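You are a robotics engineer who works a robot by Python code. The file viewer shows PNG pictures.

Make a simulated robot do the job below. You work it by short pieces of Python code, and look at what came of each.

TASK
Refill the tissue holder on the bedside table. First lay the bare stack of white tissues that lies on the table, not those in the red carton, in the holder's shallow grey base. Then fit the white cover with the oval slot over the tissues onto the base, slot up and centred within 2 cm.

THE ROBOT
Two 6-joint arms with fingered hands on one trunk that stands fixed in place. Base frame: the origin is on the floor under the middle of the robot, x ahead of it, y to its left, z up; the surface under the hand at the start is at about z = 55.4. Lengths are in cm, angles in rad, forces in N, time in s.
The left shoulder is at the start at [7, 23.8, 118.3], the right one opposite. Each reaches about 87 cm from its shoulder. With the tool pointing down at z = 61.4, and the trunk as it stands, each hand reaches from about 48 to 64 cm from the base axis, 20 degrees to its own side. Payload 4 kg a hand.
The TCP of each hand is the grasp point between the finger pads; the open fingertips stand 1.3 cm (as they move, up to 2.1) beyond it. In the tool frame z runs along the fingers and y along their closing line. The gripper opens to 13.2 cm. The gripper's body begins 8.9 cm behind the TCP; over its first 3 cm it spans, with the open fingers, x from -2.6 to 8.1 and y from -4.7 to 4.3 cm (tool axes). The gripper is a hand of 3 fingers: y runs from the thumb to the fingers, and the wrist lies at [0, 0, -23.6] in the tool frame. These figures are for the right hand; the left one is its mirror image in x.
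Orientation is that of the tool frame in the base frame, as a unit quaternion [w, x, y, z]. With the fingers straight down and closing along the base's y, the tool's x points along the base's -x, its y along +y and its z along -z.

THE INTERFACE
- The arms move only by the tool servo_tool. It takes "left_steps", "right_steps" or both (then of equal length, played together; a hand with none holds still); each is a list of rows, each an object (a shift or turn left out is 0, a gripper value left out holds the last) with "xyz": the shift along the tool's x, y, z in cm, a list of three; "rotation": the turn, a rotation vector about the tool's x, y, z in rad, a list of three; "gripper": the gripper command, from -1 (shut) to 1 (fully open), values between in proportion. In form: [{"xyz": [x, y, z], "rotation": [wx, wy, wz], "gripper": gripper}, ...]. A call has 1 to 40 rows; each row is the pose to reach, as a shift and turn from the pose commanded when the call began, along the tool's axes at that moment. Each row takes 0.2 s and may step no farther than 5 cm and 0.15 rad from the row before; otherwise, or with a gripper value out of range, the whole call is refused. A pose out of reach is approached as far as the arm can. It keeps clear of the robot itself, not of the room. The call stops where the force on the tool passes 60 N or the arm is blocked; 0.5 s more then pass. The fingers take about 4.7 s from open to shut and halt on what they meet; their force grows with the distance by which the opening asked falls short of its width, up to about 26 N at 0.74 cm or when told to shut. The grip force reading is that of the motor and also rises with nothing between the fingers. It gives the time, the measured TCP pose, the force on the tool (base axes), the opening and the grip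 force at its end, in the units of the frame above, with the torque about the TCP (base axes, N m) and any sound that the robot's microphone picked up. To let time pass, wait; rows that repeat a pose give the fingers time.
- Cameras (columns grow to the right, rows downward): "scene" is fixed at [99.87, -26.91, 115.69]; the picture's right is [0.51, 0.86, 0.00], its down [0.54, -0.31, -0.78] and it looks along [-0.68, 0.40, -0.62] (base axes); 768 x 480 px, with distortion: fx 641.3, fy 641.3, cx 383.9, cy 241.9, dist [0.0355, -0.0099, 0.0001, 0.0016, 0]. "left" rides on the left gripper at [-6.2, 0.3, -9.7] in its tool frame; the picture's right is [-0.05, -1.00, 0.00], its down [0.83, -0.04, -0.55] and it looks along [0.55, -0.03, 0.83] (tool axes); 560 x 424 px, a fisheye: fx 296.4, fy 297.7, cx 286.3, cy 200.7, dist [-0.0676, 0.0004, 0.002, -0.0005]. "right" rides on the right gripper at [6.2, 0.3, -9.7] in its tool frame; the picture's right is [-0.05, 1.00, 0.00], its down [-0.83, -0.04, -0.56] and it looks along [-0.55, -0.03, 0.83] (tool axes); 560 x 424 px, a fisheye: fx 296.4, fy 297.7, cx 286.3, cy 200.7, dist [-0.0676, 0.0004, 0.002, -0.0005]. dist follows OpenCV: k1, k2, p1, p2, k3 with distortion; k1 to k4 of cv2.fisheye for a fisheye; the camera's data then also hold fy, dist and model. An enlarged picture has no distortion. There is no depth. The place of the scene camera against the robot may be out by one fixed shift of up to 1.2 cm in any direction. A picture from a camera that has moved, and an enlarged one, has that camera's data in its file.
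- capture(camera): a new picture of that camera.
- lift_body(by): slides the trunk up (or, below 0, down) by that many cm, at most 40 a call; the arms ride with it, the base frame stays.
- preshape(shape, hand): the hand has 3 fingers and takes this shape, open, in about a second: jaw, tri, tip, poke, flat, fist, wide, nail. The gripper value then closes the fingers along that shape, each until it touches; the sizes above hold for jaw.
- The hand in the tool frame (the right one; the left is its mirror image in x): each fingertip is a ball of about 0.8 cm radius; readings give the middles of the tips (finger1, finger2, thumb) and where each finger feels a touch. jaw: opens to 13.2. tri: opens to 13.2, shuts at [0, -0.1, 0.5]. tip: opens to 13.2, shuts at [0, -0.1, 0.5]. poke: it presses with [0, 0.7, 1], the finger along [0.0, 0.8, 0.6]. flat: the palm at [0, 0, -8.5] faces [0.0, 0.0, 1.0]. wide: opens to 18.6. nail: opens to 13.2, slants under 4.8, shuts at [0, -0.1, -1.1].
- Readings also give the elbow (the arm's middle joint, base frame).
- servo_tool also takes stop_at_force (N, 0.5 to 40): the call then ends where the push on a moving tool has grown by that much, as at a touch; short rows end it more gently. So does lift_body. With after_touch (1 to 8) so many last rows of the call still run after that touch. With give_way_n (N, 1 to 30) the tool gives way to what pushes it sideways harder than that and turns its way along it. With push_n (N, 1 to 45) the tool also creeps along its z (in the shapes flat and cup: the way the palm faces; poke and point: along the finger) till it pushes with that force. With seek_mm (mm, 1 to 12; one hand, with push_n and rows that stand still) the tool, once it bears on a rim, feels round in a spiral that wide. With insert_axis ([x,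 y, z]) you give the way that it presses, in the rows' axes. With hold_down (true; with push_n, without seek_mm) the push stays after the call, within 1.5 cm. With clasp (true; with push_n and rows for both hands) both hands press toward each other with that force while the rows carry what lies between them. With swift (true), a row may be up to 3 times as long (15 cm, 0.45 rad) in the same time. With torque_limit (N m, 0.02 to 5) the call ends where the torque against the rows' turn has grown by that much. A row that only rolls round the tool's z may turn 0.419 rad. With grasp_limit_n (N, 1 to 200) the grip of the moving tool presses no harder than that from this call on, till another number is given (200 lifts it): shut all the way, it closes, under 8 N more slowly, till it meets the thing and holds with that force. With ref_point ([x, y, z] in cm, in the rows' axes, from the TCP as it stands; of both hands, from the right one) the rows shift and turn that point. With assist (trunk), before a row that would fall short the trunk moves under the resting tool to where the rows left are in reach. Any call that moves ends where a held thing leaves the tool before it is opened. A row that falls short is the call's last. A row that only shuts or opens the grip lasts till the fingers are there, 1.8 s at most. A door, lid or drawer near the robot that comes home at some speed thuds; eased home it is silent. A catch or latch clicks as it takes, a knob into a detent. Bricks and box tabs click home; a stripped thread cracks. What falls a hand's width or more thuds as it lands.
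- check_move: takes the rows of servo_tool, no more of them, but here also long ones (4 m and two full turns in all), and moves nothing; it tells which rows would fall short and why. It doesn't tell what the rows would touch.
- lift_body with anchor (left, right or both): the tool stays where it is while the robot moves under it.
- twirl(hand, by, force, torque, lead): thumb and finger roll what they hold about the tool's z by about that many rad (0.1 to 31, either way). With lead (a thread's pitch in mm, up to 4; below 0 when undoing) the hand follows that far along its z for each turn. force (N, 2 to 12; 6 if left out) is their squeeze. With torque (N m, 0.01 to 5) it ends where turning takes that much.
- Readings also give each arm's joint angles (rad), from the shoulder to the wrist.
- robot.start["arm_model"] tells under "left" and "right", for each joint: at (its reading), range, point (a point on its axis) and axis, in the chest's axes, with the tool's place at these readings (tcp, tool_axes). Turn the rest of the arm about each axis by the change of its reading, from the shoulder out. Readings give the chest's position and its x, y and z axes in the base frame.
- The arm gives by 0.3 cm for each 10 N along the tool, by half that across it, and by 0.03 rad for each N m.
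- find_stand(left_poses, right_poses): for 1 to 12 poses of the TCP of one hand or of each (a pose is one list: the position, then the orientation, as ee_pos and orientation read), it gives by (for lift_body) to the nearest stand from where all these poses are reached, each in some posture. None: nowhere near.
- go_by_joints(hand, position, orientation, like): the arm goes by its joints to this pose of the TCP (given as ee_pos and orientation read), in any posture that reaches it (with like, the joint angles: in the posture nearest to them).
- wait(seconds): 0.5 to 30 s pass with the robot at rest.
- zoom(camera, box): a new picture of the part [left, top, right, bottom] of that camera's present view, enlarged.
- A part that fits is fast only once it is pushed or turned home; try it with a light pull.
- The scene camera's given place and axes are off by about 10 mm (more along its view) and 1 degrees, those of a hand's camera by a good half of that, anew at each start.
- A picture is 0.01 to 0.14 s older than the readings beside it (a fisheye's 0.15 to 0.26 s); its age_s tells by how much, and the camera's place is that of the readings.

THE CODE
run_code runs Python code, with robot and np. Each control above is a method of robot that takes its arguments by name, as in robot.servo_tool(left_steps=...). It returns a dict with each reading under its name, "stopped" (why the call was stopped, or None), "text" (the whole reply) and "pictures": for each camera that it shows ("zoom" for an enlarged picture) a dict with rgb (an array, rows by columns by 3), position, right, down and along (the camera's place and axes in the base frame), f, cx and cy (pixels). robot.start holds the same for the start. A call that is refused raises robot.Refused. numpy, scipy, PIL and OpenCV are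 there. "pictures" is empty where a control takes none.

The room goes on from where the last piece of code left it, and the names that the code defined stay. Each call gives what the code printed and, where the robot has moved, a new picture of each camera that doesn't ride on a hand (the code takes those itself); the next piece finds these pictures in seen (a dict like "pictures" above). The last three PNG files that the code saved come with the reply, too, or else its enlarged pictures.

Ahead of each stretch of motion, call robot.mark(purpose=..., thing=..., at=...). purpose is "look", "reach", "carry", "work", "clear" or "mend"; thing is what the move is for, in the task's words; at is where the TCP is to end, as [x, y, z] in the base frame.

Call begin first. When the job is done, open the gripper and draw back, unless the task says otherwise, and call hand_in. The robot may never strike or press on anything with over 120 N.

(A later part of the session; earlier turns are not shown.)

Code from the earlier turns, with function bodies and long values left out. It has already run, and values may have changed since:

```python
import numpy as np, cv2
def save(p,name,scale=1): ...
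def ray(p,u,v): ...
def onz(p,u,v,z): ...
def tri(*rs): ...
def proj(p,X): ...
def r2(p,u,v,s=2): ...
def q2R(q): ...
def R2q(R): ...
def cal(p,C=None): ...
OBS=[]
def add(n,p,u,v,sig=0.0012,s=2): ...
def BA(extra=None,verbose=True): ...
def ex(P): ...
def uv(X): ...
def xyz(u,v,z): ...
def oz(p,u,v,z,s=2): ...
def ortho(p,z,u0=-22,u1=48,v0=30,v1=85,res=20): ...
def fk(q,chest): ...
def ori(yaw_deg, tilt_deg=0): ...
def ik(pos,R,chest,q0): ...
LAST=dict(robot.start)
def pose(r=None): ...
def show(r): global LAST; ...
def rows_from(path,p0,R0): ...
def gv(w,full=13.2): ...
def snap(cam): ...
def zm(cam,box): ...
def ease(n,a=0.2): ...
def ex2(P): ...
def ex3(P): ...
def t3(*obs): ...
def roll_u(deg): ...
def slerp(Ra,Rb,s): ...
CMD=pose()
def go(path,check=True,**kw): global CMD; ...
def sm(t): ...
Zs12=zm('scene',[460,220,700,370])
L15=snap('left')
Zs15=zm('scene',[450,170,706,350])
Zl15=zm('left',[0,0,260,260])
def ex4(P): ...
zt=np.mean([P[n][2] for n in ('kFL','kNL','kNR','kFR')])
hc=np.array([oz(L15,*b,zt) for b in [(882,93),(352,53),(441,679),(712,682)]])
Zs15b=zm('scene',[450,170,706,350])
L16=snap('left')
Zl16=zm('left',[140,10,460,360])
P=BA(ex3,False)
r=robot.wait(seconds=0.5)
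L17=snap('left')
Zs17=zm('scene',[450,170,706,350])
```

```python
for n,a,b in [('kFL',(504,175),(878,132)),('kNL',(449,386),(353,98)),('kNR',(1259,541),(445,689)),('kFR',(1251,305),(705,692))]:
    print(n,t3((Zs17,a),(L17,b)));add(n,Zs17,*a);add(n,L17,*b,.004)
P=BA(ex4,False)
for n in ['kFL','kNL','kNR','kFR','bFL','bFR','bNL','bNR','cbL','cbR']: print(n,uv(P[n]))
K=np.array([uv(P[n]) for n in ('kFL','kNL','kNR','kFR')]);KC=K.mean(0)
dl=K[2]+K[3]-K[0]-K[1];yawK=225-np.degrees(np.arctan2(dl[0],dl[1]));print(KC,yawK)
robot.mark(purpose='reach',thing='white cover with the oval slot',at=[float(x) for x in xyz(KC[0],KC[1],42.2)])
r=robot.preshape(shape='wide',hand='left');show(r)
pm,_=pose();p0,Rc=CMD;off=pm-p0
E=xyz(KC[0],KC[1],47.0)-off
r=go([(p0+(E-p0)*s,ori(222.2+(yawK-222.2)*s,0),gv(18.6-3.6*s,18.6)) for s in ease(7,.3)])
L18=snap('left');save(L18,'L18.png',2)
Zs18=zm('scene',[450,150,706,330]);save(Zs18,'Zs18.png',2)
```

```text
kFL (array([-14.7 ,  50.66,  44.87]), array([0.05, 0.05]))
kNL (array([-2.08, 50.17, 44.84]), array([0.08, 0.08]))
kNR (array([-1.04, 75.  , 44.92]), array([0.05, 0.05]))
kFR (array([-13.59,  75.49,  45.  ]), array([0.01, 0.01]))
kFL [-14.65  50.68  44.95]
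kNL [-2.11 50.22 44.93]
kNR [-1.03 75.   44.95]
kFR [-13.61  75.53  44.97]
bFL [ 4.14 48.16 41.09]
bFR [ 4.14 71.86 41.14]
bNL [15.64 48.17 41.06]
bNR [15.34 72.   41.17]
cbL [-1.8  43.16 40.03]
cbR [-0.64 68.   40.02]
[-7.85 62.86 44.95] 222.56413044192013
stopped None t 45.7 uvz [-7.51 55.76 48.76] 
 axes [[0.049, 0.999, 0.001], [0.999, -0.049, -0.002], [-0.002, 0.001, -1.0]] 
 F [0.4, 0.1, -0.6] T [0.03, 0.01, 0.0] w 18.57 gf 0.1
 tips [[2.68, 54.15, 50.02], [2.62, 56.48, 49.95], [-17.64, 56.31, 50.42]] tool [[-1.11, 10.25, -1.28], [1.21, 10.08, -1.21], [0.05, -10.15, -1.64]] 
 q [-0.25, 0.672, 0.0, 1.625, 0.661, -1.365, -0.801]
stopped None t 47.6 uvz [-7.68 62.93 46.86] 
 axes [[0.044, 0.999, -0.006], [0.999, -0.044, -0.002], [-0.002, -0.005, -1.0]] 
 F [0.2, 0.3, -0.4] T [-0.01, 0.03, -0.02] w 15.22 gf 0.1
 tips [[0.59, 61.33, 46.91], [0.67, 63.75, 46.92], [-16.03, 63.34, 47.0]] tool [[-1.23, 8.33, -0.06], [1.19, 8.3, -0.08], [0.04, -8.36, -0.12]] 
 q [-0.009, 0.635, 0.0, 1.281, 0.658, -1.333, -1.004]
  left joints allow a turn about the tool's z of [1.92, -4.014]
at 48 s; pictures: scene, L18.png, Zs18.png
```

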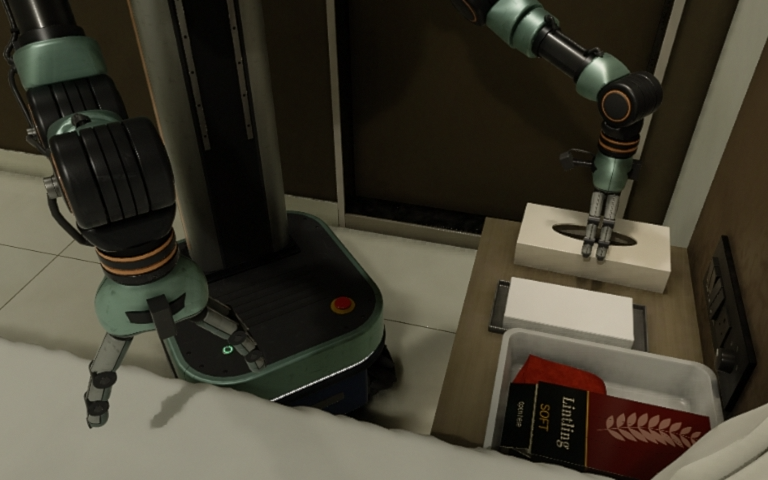

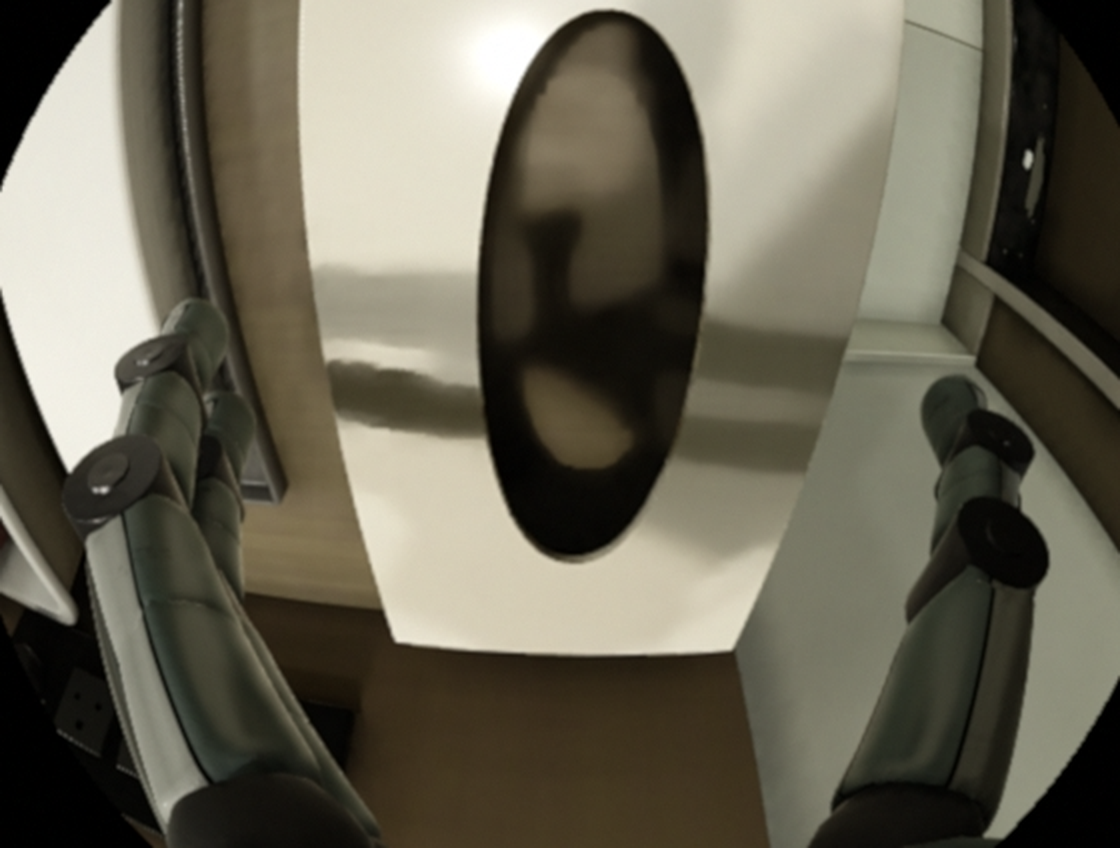

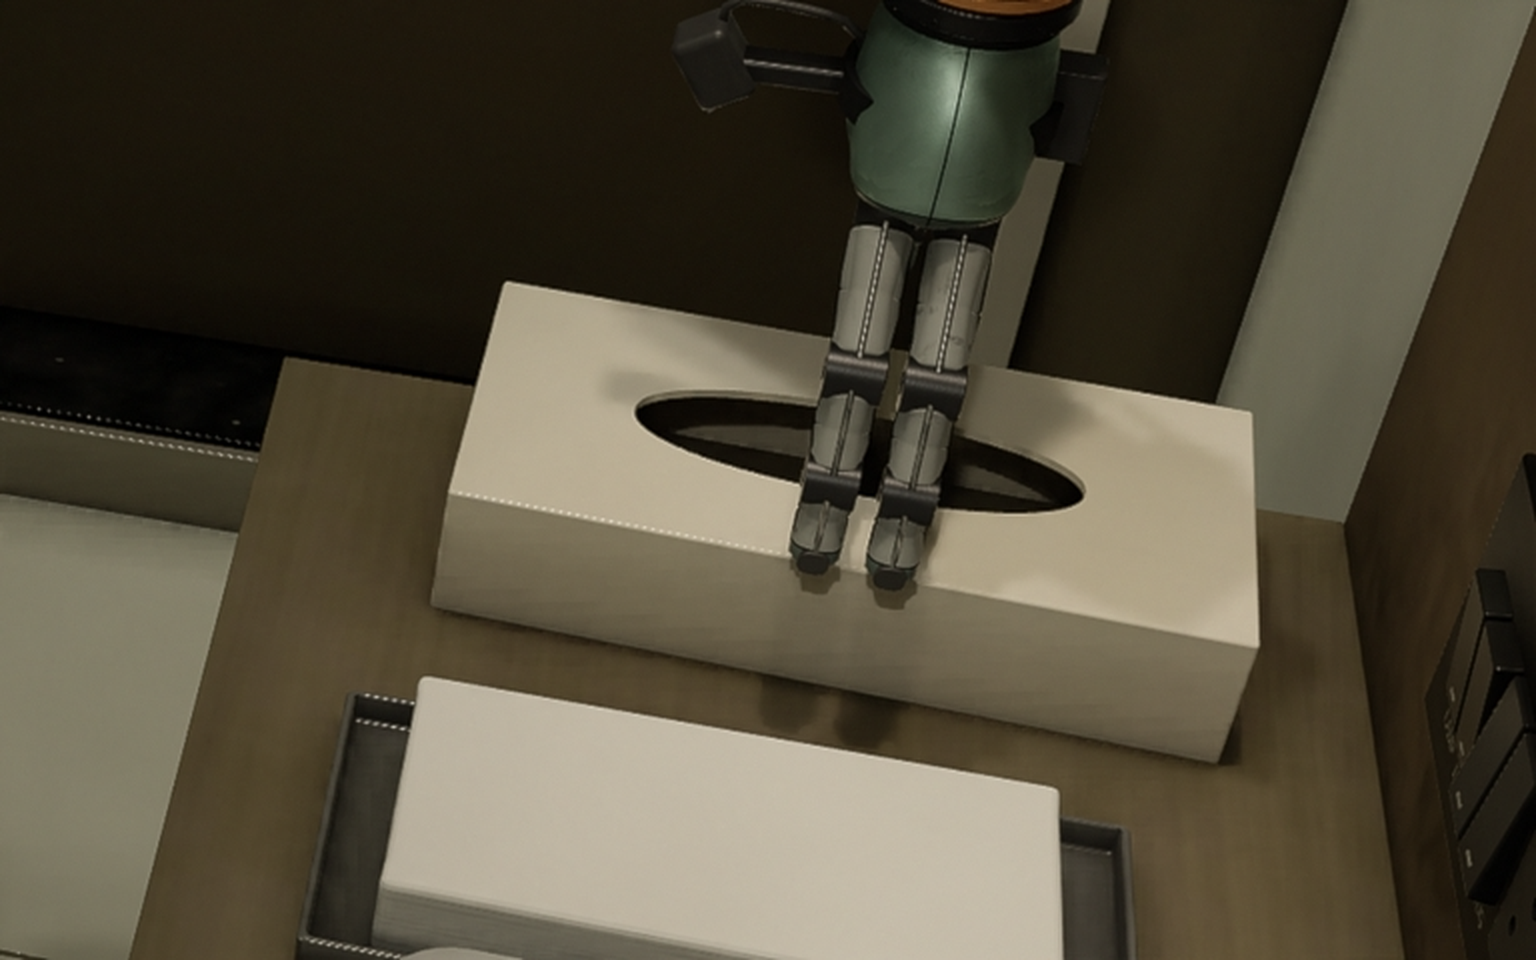

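```python
print([oz(L18,*b,44.95) for b in [(395,643),(735,651),(300,100),(893,100)]])
pm,_=pose();p0,Rc=CMD;off=pm-p0
E=xyz(KC[0],KC[1],43.95)-off
robot.mark(purpose='reach',thing='white cover with the oval slot',at=[float(x) for x in E+off])
r=go([(p0+(E-p0)*s,Rc,gv(15-1.0*s,18.6)) for s in ease(5,.3)],stop_at_force=5)
assert r['stopped'] is None
r=go([(CMD[0],CMD[1],gv(11.3,18.6))]*3,grasp_limit_n=14)
L19=snap('left');save(L19,'L19.png',2)
Zs19=zm('scene',[450,150,706,330]);save(Zs19,'Zs19.png',2)
```

```text
[array([-0.95, 75.09, 44.95]), array([-13.56,  75.66,  44.95]), array([-1.8 , 57.23, 44.95]), array([-14.07,  56.88,  44.95])]
stopped None t 49.4 uvz [-7.81 62.74 43.86] 
 axes [[0.043, 0.999, -0.006], [0.999, -0.043, -0.002], [-0.002, -0.005, -1.0]] 
 F [-0.2, 0.8, -1.0] T [0.02, 0.0, 0.0] w 14.05 gf 0.0
 tips [[-0.08, 61.24, 43.69], [-0.15, 63.61, 43.51], [-15.69, 63.14, 43.72]] tool [[-1.17, 7.79, 0.16], [1.2, 7.62, 0.33], [0.06, -7.89, 0.16]] 
 q [0.026, 0.583, 0.0, 1.162, 0.616, -1.262, -1.059]
  left joints allow a turn about the tool's z of [1.92, -4.014]
stopped None t 50.8 uvz [-7.84 62.77 43.91] 
 axes [[0.044, 0.999, -0.002], [0.999, -0.044, -0.005], [-0.005, -0.002, -1.0]] 
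 F [-0.2, -0.2, 1.5] T [0.08, 0.09, 0.03] w 12.4 gf 13.7
 tips [[-0.91, 61.24, 43.41], [-0.76, 63.67, 43.24], [-14.81, 63.07, 43.5]] tool [[-1.22, 7.0, 0.47], [1.22, 7.04, 0.63], [-0.01, -6.97, 0.45]] 
 q [0.026, 0.583, 0.0, 1.164, 0.611, -1.265, -1.058]
  left_mean force [-0.34, 0.05, 0.39]
  left_touch [[-1.12, 6.29, -0.11], [1.13, 6.29, -0.18], [0.01, -6.3, -0.62]]
  right_mean force [-0.05, 0.12, -0.1]
  left joints allow a turn about the tool's z of [1.92, -4.014]
at 51 s; pictures: scene, L19.png, Zs19.png
```

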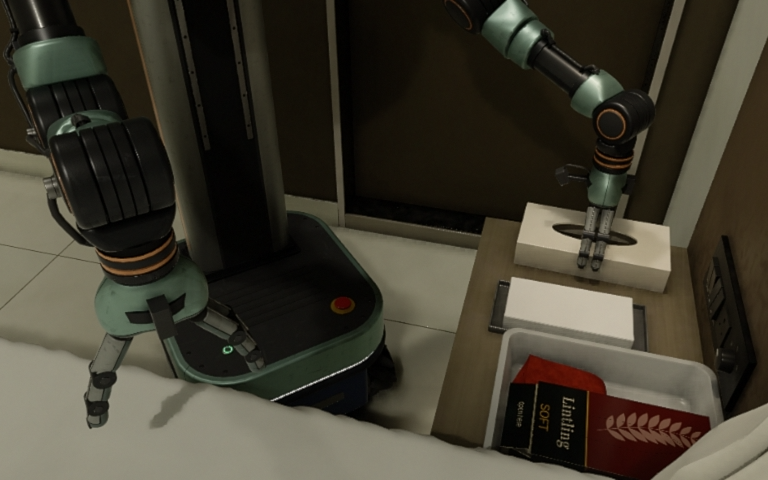

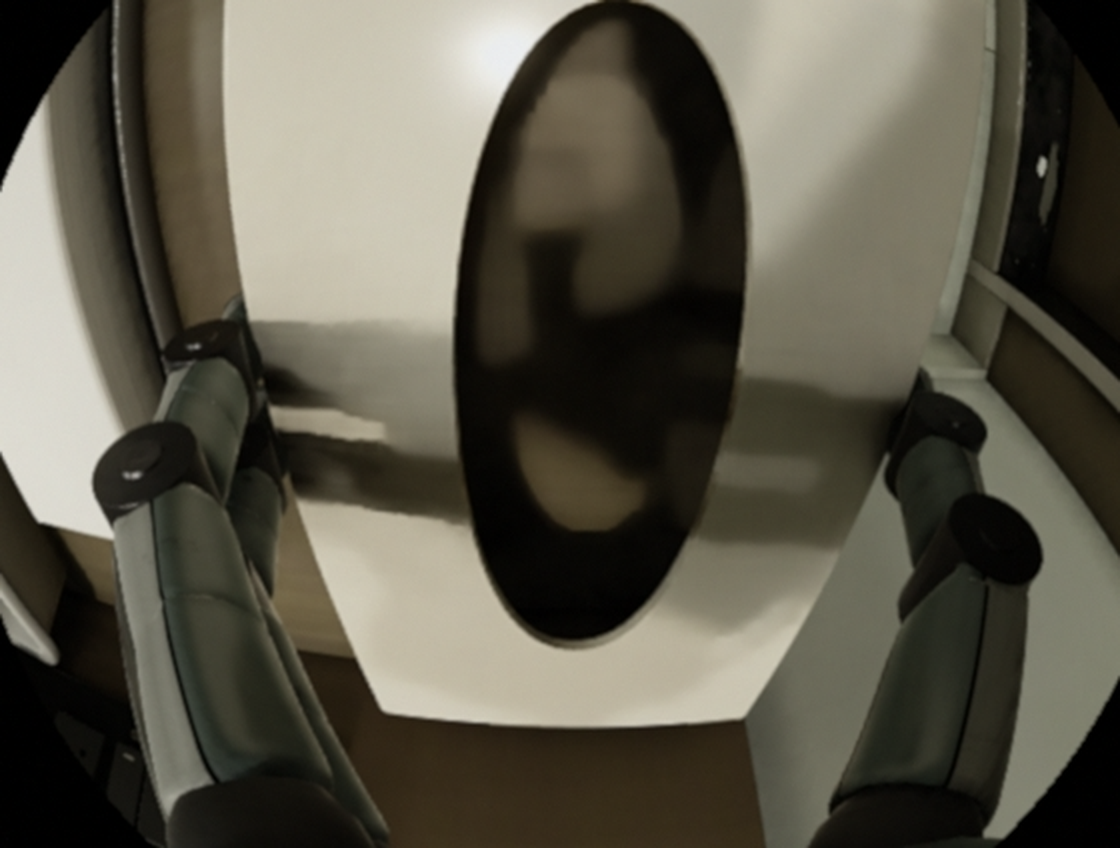

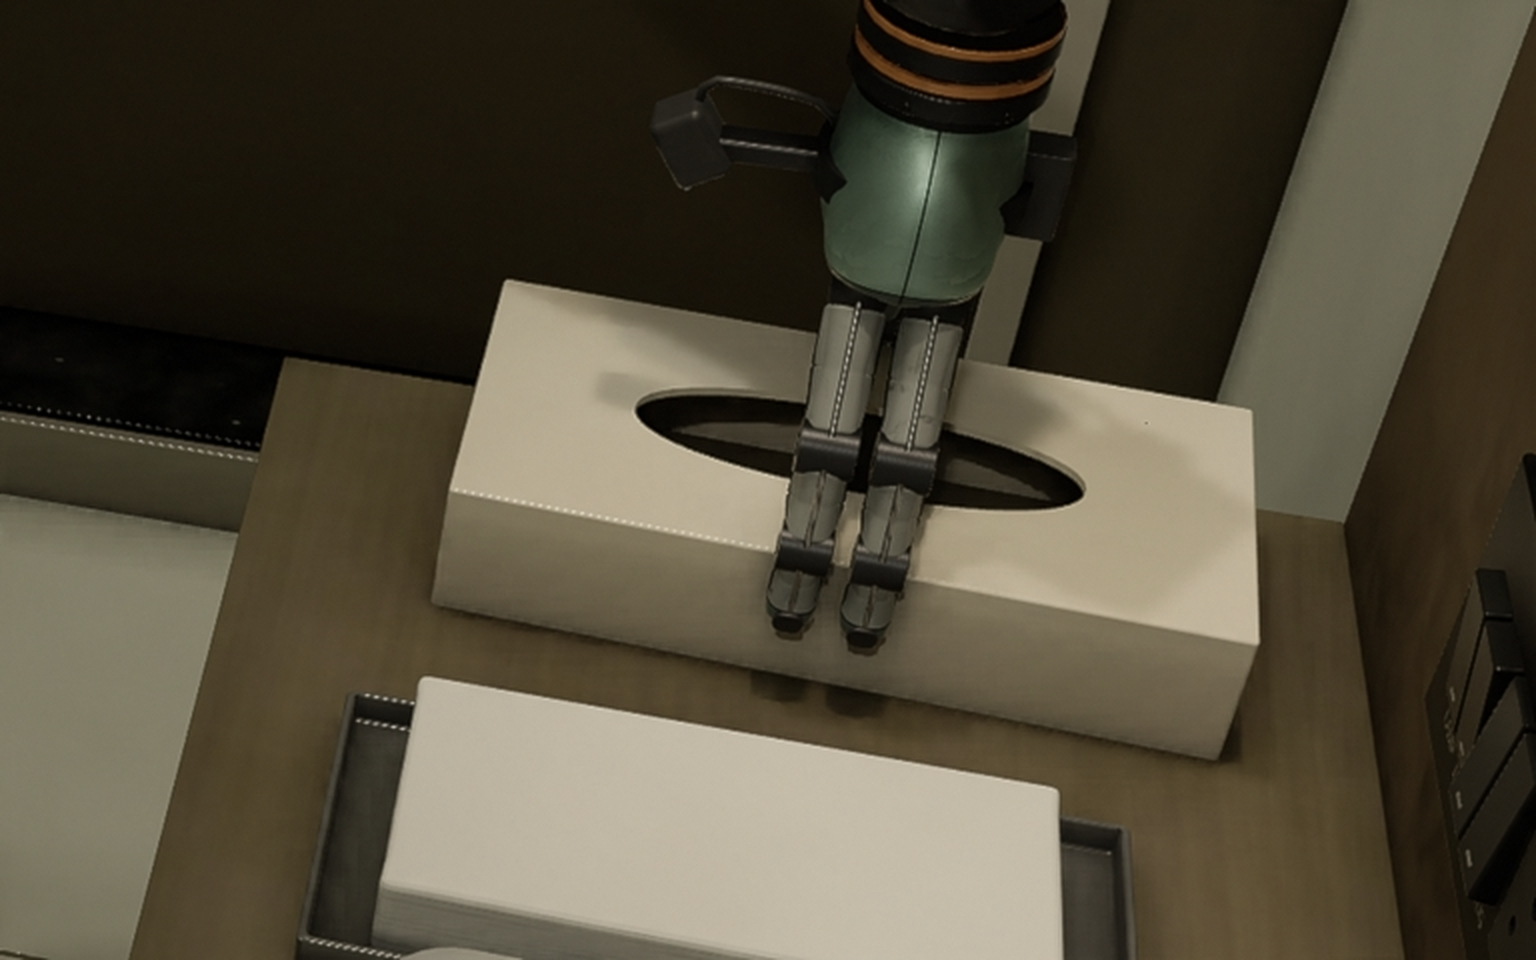

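```python
pg,Rg=pose()
BC=np.mean([uv(P[n]) for n in ('bFL','bFR','bNL','bNR')],0);print('base',BC)
robot.mark(purpose='carry',thing='white cover with the oval slot',at=[float(x) for x in xyz(BC[0],BC[1]-.08,43.9)])
p0,Rc=CMD;off=pg-p0;print(uv(off))
E=xyz(BC[0]+.1,BC[1]-.08,47.8)
path=[];N=21
for t in np.arange(1,N+1)/N:
    s=sm((t-.2)/.72);p=p0+(E-p0)*s
    p[2]=p0[2]+(50.0-p0[2])*sm(t/0.36)+(E[2]-50.0)*sm((t-.65)/.35)
    path.append((p,ori(yawK+(225.3-yawK)*s,0),None))
r=go(path)
L20=snap('left');save(L20,'L20.png',2)
Zs20=zm('scene',[460,220,700,370]);save(Zs20,'Zs20.png',2)
Zr20=zm('right',[490,20,560,140]);save(Zr20,'Zr20.png',2)
```

```text
base [ 9.81 60.05 41.12]
[-0.05 -0.05  0.08]
stopped None t 55.2 uvz [ 9.72 59.93 47.83] 
 axes [[-0.007, 1.0, -0.002], [1.0, 0.007, -0.005], [-0.005, -0.002, -1.0]] 
 F [-0.6, 0.7, -2.7] T [0.0, -0.01, 0.01] w 12.4 gf 14.1
 tips [[16.73, 58.79, 47.19], [16.76, 61.16, 47.36], [2.74, 59.88, 47.42]] tool [[-1.19, 7.01, 0.61], [1.18, 7.05, 0.43], [-0.01, -6.97, 0.45]] 
 q [0.276, 0.255, 0.0, 1.199, 0.246, -1.489, -0.869]
  left_touch [[-1.12, 6.28, -0.18], [1.21, 6.31, -0.22], [0.02, -6.24, -0.67]]
  left joints allow a turn about the tool's z of [2.094, -3.84]
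at 55 s; pictures: scene, L20.png, Zs20.png, Zr20.png
```

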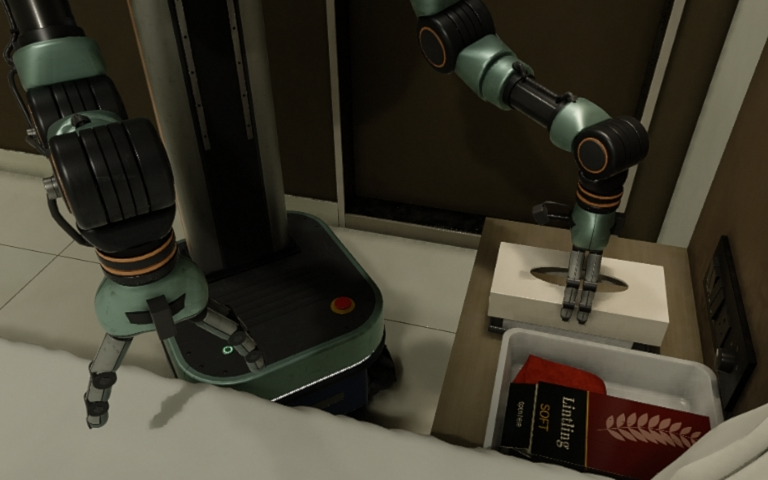

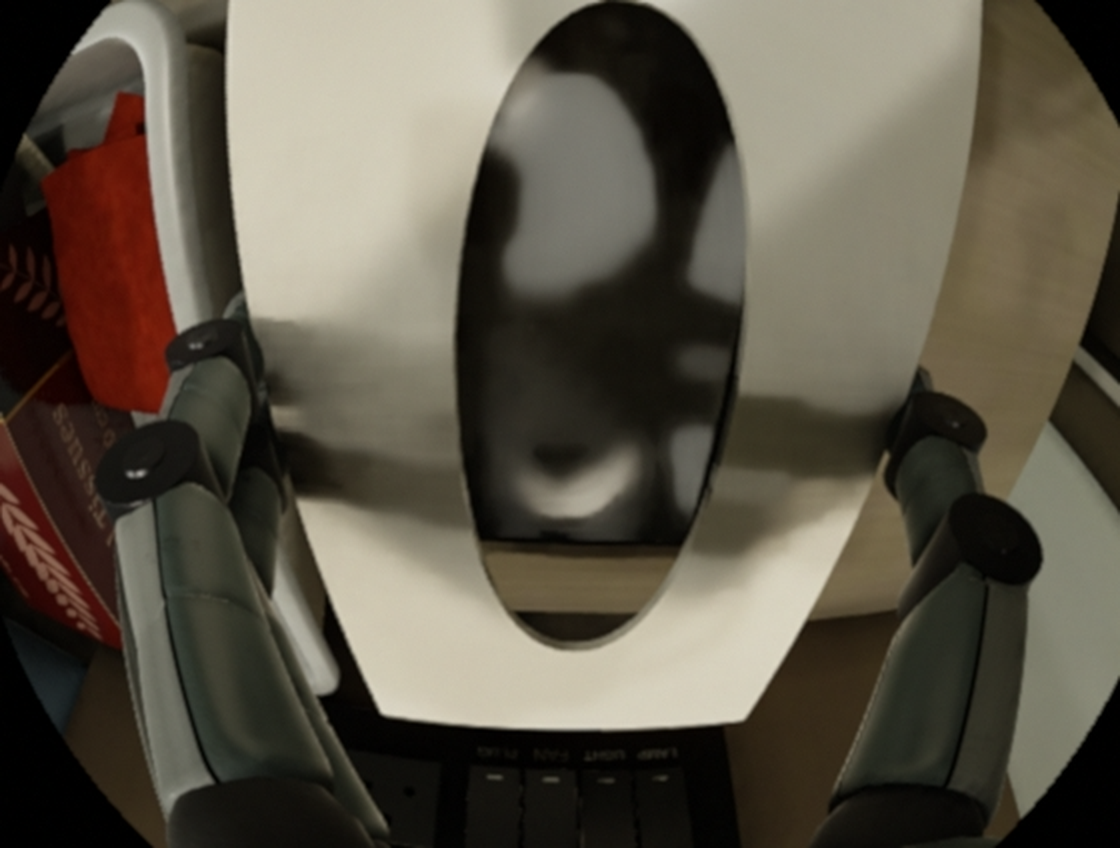

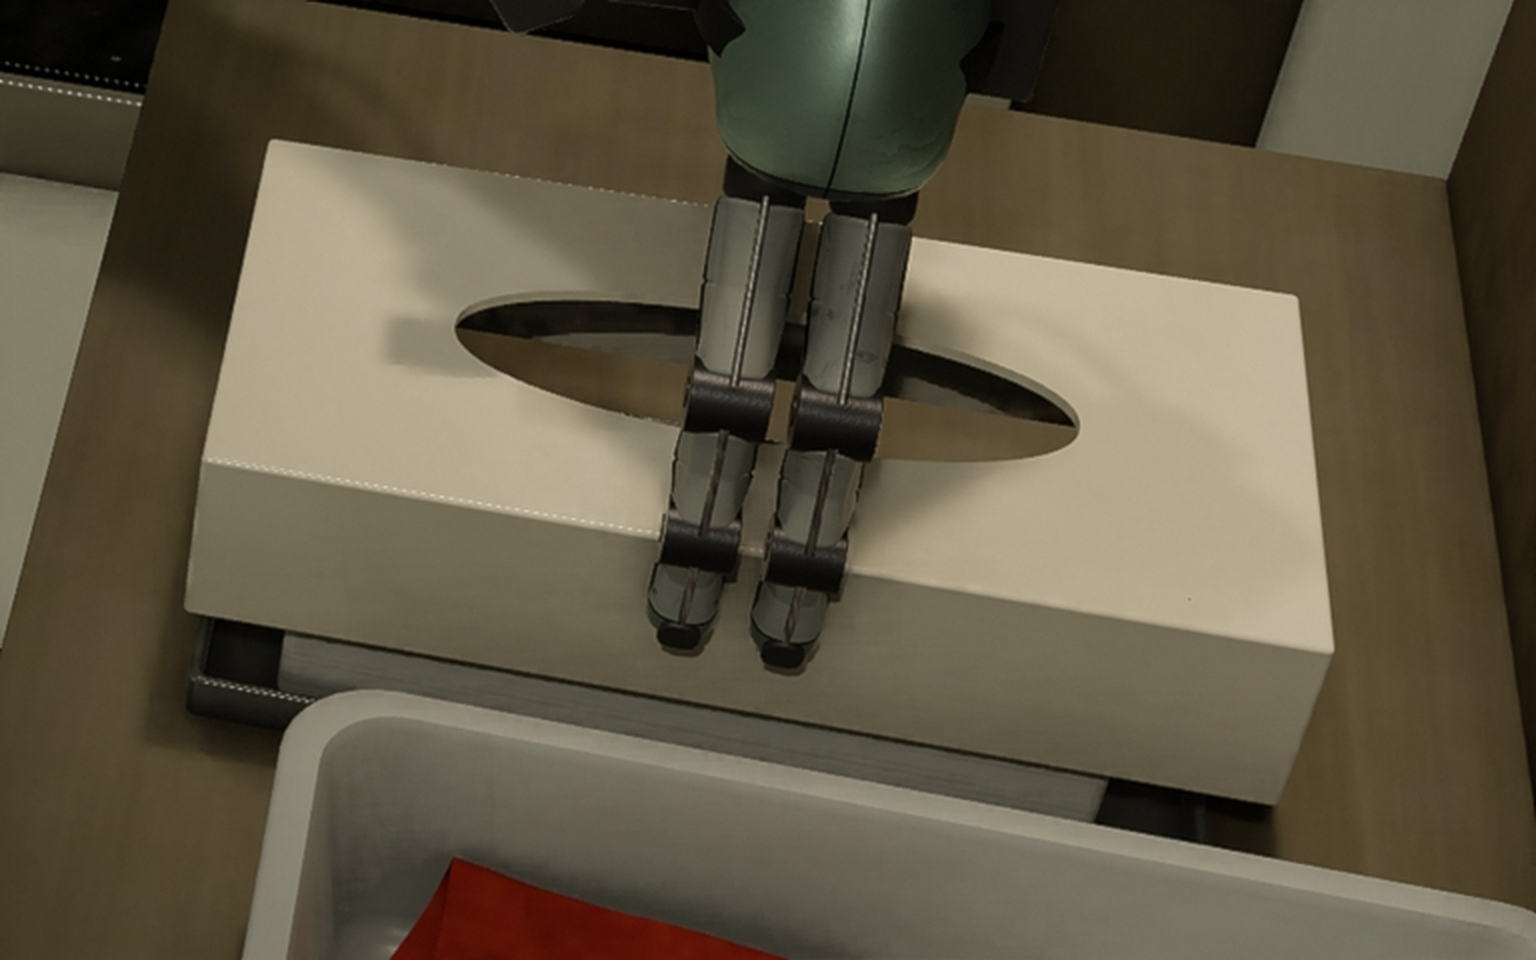

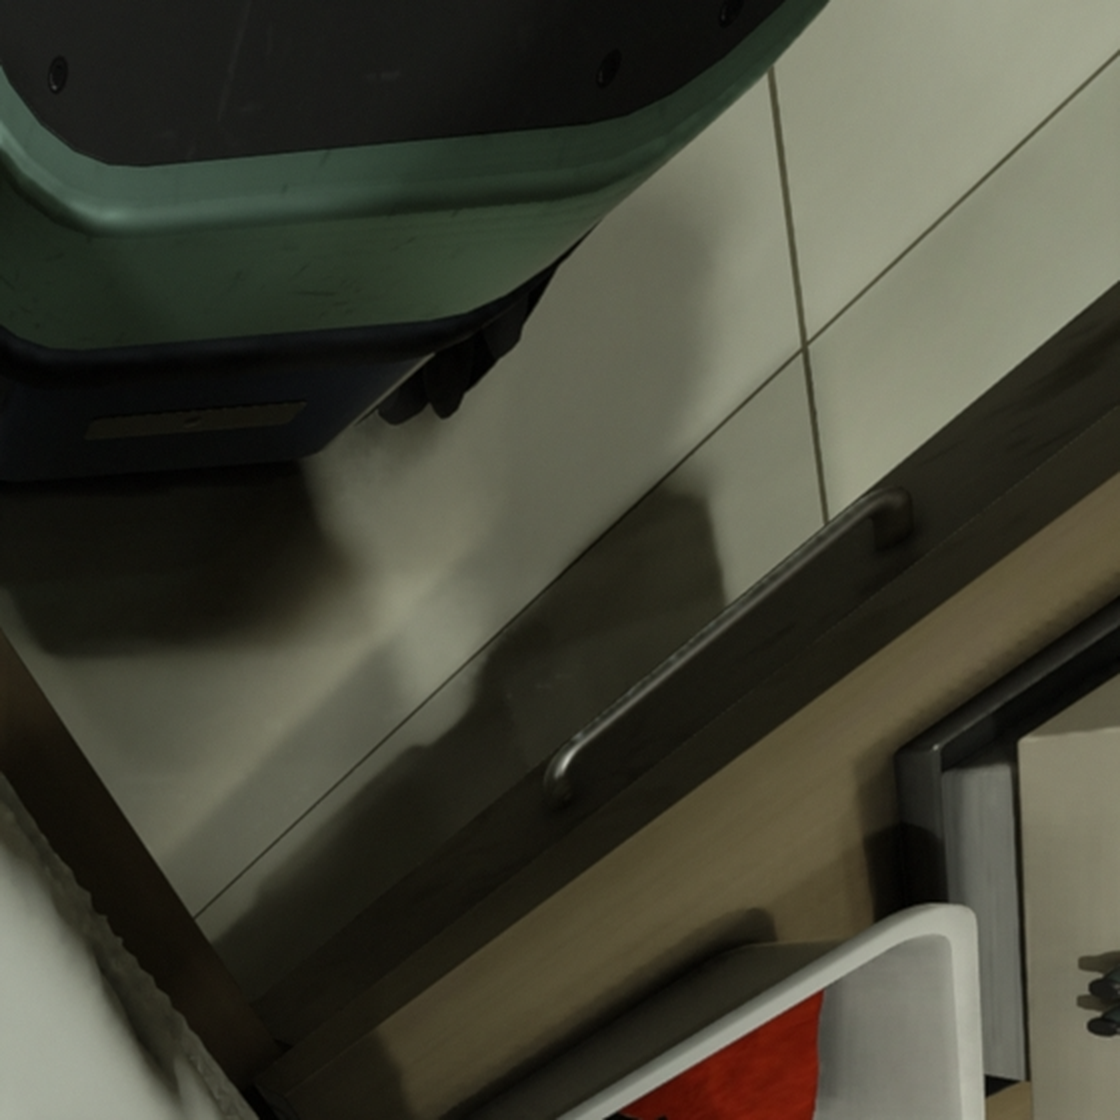

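```python
print('cover bottom NL',t3((Zs20,(184,610)),(Zr20,(1017,741))))
print('base top NL',t3((Zs20,(189,682)),(Zr20,(941,750))),'bottom',t3((Zs20,(186,712)),(Zr20,(895,752))))
zt=44.95+3.92
Kc=np.array([oz(Zs20,*a,zt) for a in [(270,138),(202,461),(1335,653),(1298,295)]]);print(Kc,Kc.mean(0))
print('bottoms',oz(Zs20,184,610,zt-4.93),oz(Zs20,1275,806,zt-4.93))
for zb in (41.1,41.25):
    Bc=np.array([oz(Zs12,250,380,zb),oz(Zs12,189,682,zb),oz(Zs12,1191,545,zb),oz(Zs12,1207,840,zb)]);print(Bc,(Bc[1]+Bc[2])/2)
print('base bottom',oz(Zs20,186,712,40.03))
print('hand cam far corners',oz(L20,380,715,zt),oz(L20,745,721,zt))
Za=zm('scene',[475,290,539,345]);save(Za,'Za.png',2)
Zb=zm('scene',[616,310,680,360]);save(Zb,'Zb.png',2)
```

```text
cover bottom NL (array([16.11, 47.78, 43.92]), array([0.03, 0.03]))
base top NL (array([15.84, 48.14, 41.49]), array([0.17, 0.17])) bottom (array([15.56, 48.16, 40.02]), array([0.06, 0.06]))
[[ 3.7  47.66 48.87]
 [16.29 47.72 48.87]
 [15.76 72.68 48.87]
 [ 3.12 72.61 48.87]] [ 9.72 60.17 48.87]
bottoms [16.18 47.79 43.94] [15.75 72.66 43.94]
[[ 4.14 48.07 41.1 ]
 [15.69 48.13 41.1 ]
 [ 3.99 71.96 41.1 ]
 [14.36 71.93 41.1 ]] [ 9.84 60.04 41.1 ]
[[ 4.31 48.08 41.25]
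 [15.84 48.13 41.25]
 [ 4.17 71.92 41.25]
 [14.51 71.89 41.25]] [10.   60.03 41.25]
base bottom [15.66 48.16 40.03]
hand cam far corners [16.35 73.47 48.87] [ 3.24 73.3  48.87]
at 55 s; pictures: Za.png, Zb.png
```

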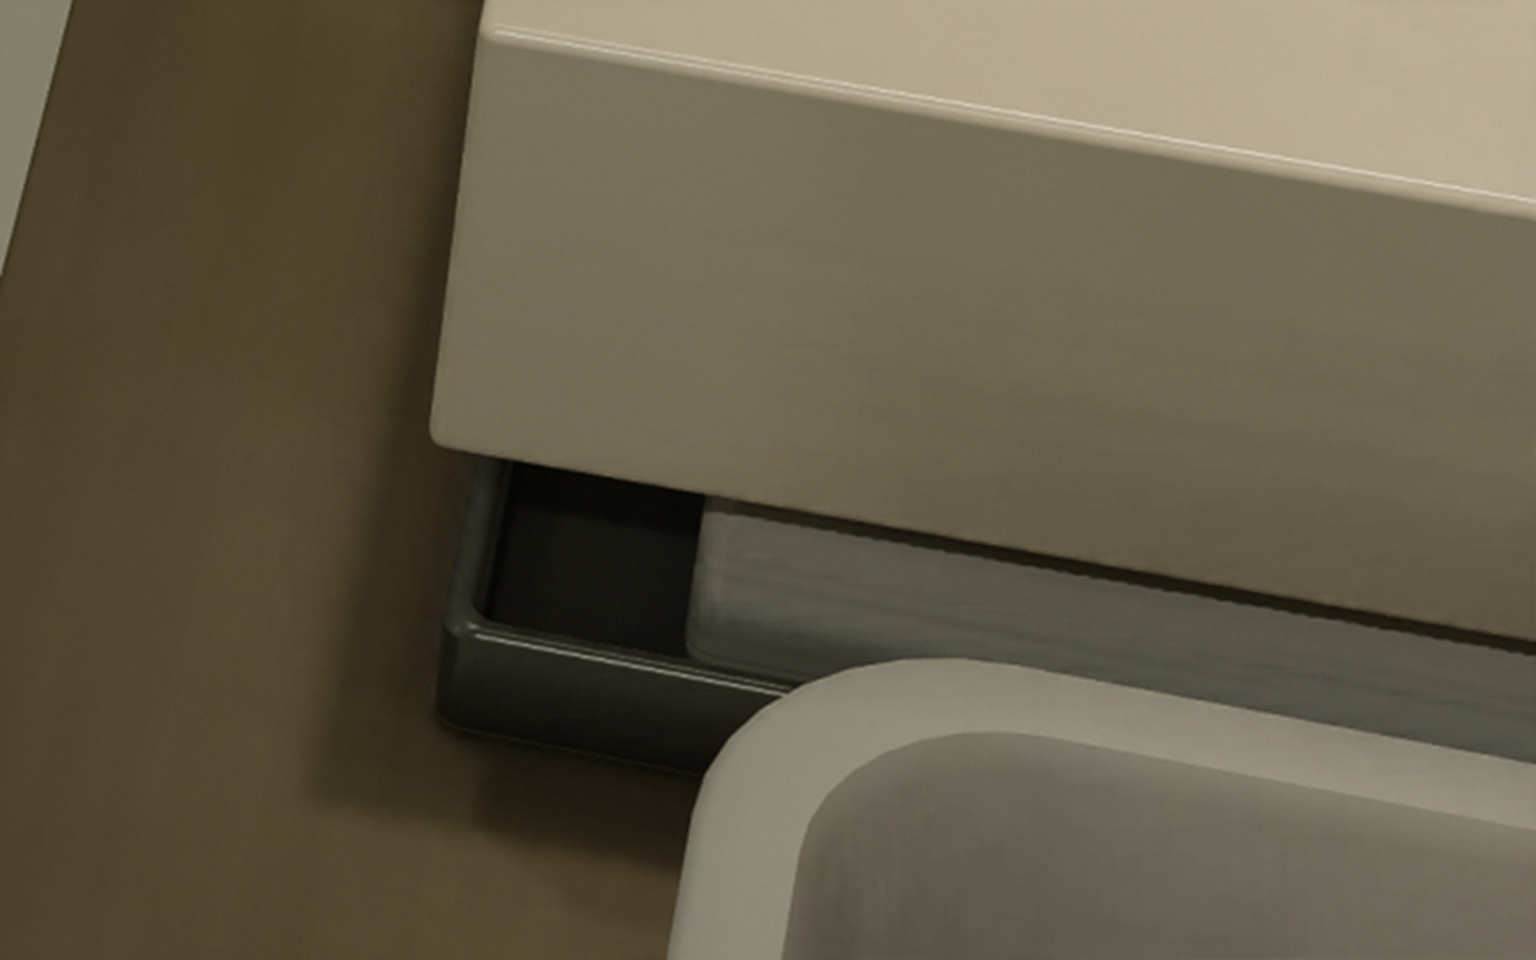

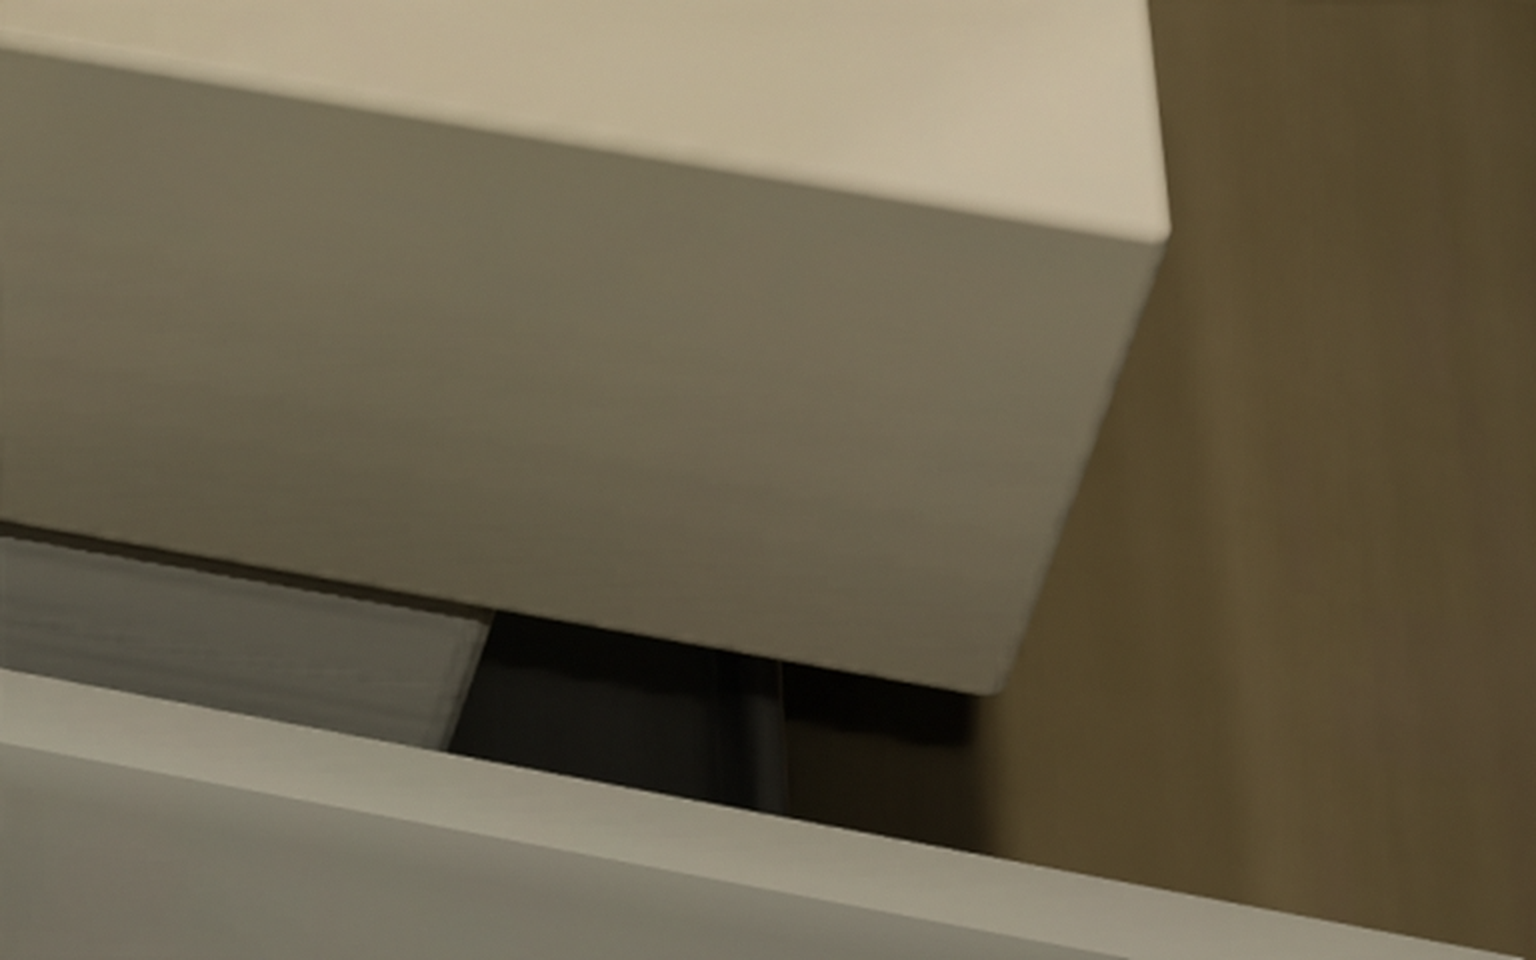

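```python
p0,Rc=CMD
E=p0+xyz(0.05,-0.06,-4.2)
r=go([(p0+(E-p0)*np.array([sm(s*2),sm(s*2),s]),ori(225.3,-0.8*sm(s*2)),None) for s in ease(14,.3)],stop_at_force=4)
L21=snap('left');save(L21,'L21.png',2)
Zs21=zm('scene',[460,220,700,370]);save(Zs21,'Zs21.png',2)
Zr21=zm('right',[490,20,560,140]);save(Zr21,'Zr21.png',2)
```

```text
stopped stopped in row 14 (left hand): the force on the tool changed by as much as was asked; the commanded pose now lies on the row's line, as far along as the tool got t 58.6 uvz [ 9.9  59.89 43.9 ] 
 axes [[-0.007, 1.0, -0.013], [1.0, 0.007, -0.005], [-0.005, -0.013, -1.0]] 
 F [0.3, -0.4, -1.7] T [0.05, 0.08, -0.02] w 12.4 gf 14.1
 tips [[16.91, 58.74, 43.27], [16.84, 61.11, 43.21], [2.93, 59.83, 43.49]] tool [[-1.19, 7.01, 0.61], [1.18, 6.95, 0.64], [-0.01, -6.97, 0.45]] 
 q [0.323, 0.229, 0.0, 1.009, 0.227, -1.356, -0.904]
  left_touch [[-1.14, 6.31, -0.18], [1.19, 6.29, -0.15], [0.03, -6.35, -0.59]]
  left joints allow a turn about the tool's z of [2.094, -3.84]
  stopped in row 14 (left hand) the force on the tool changed by as much as was asked; the commanded pose now lies on the row's line, as far along as the tool got
at 59 s; pictures: scene, L21.png, Zs21.png, Zr21.png
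```

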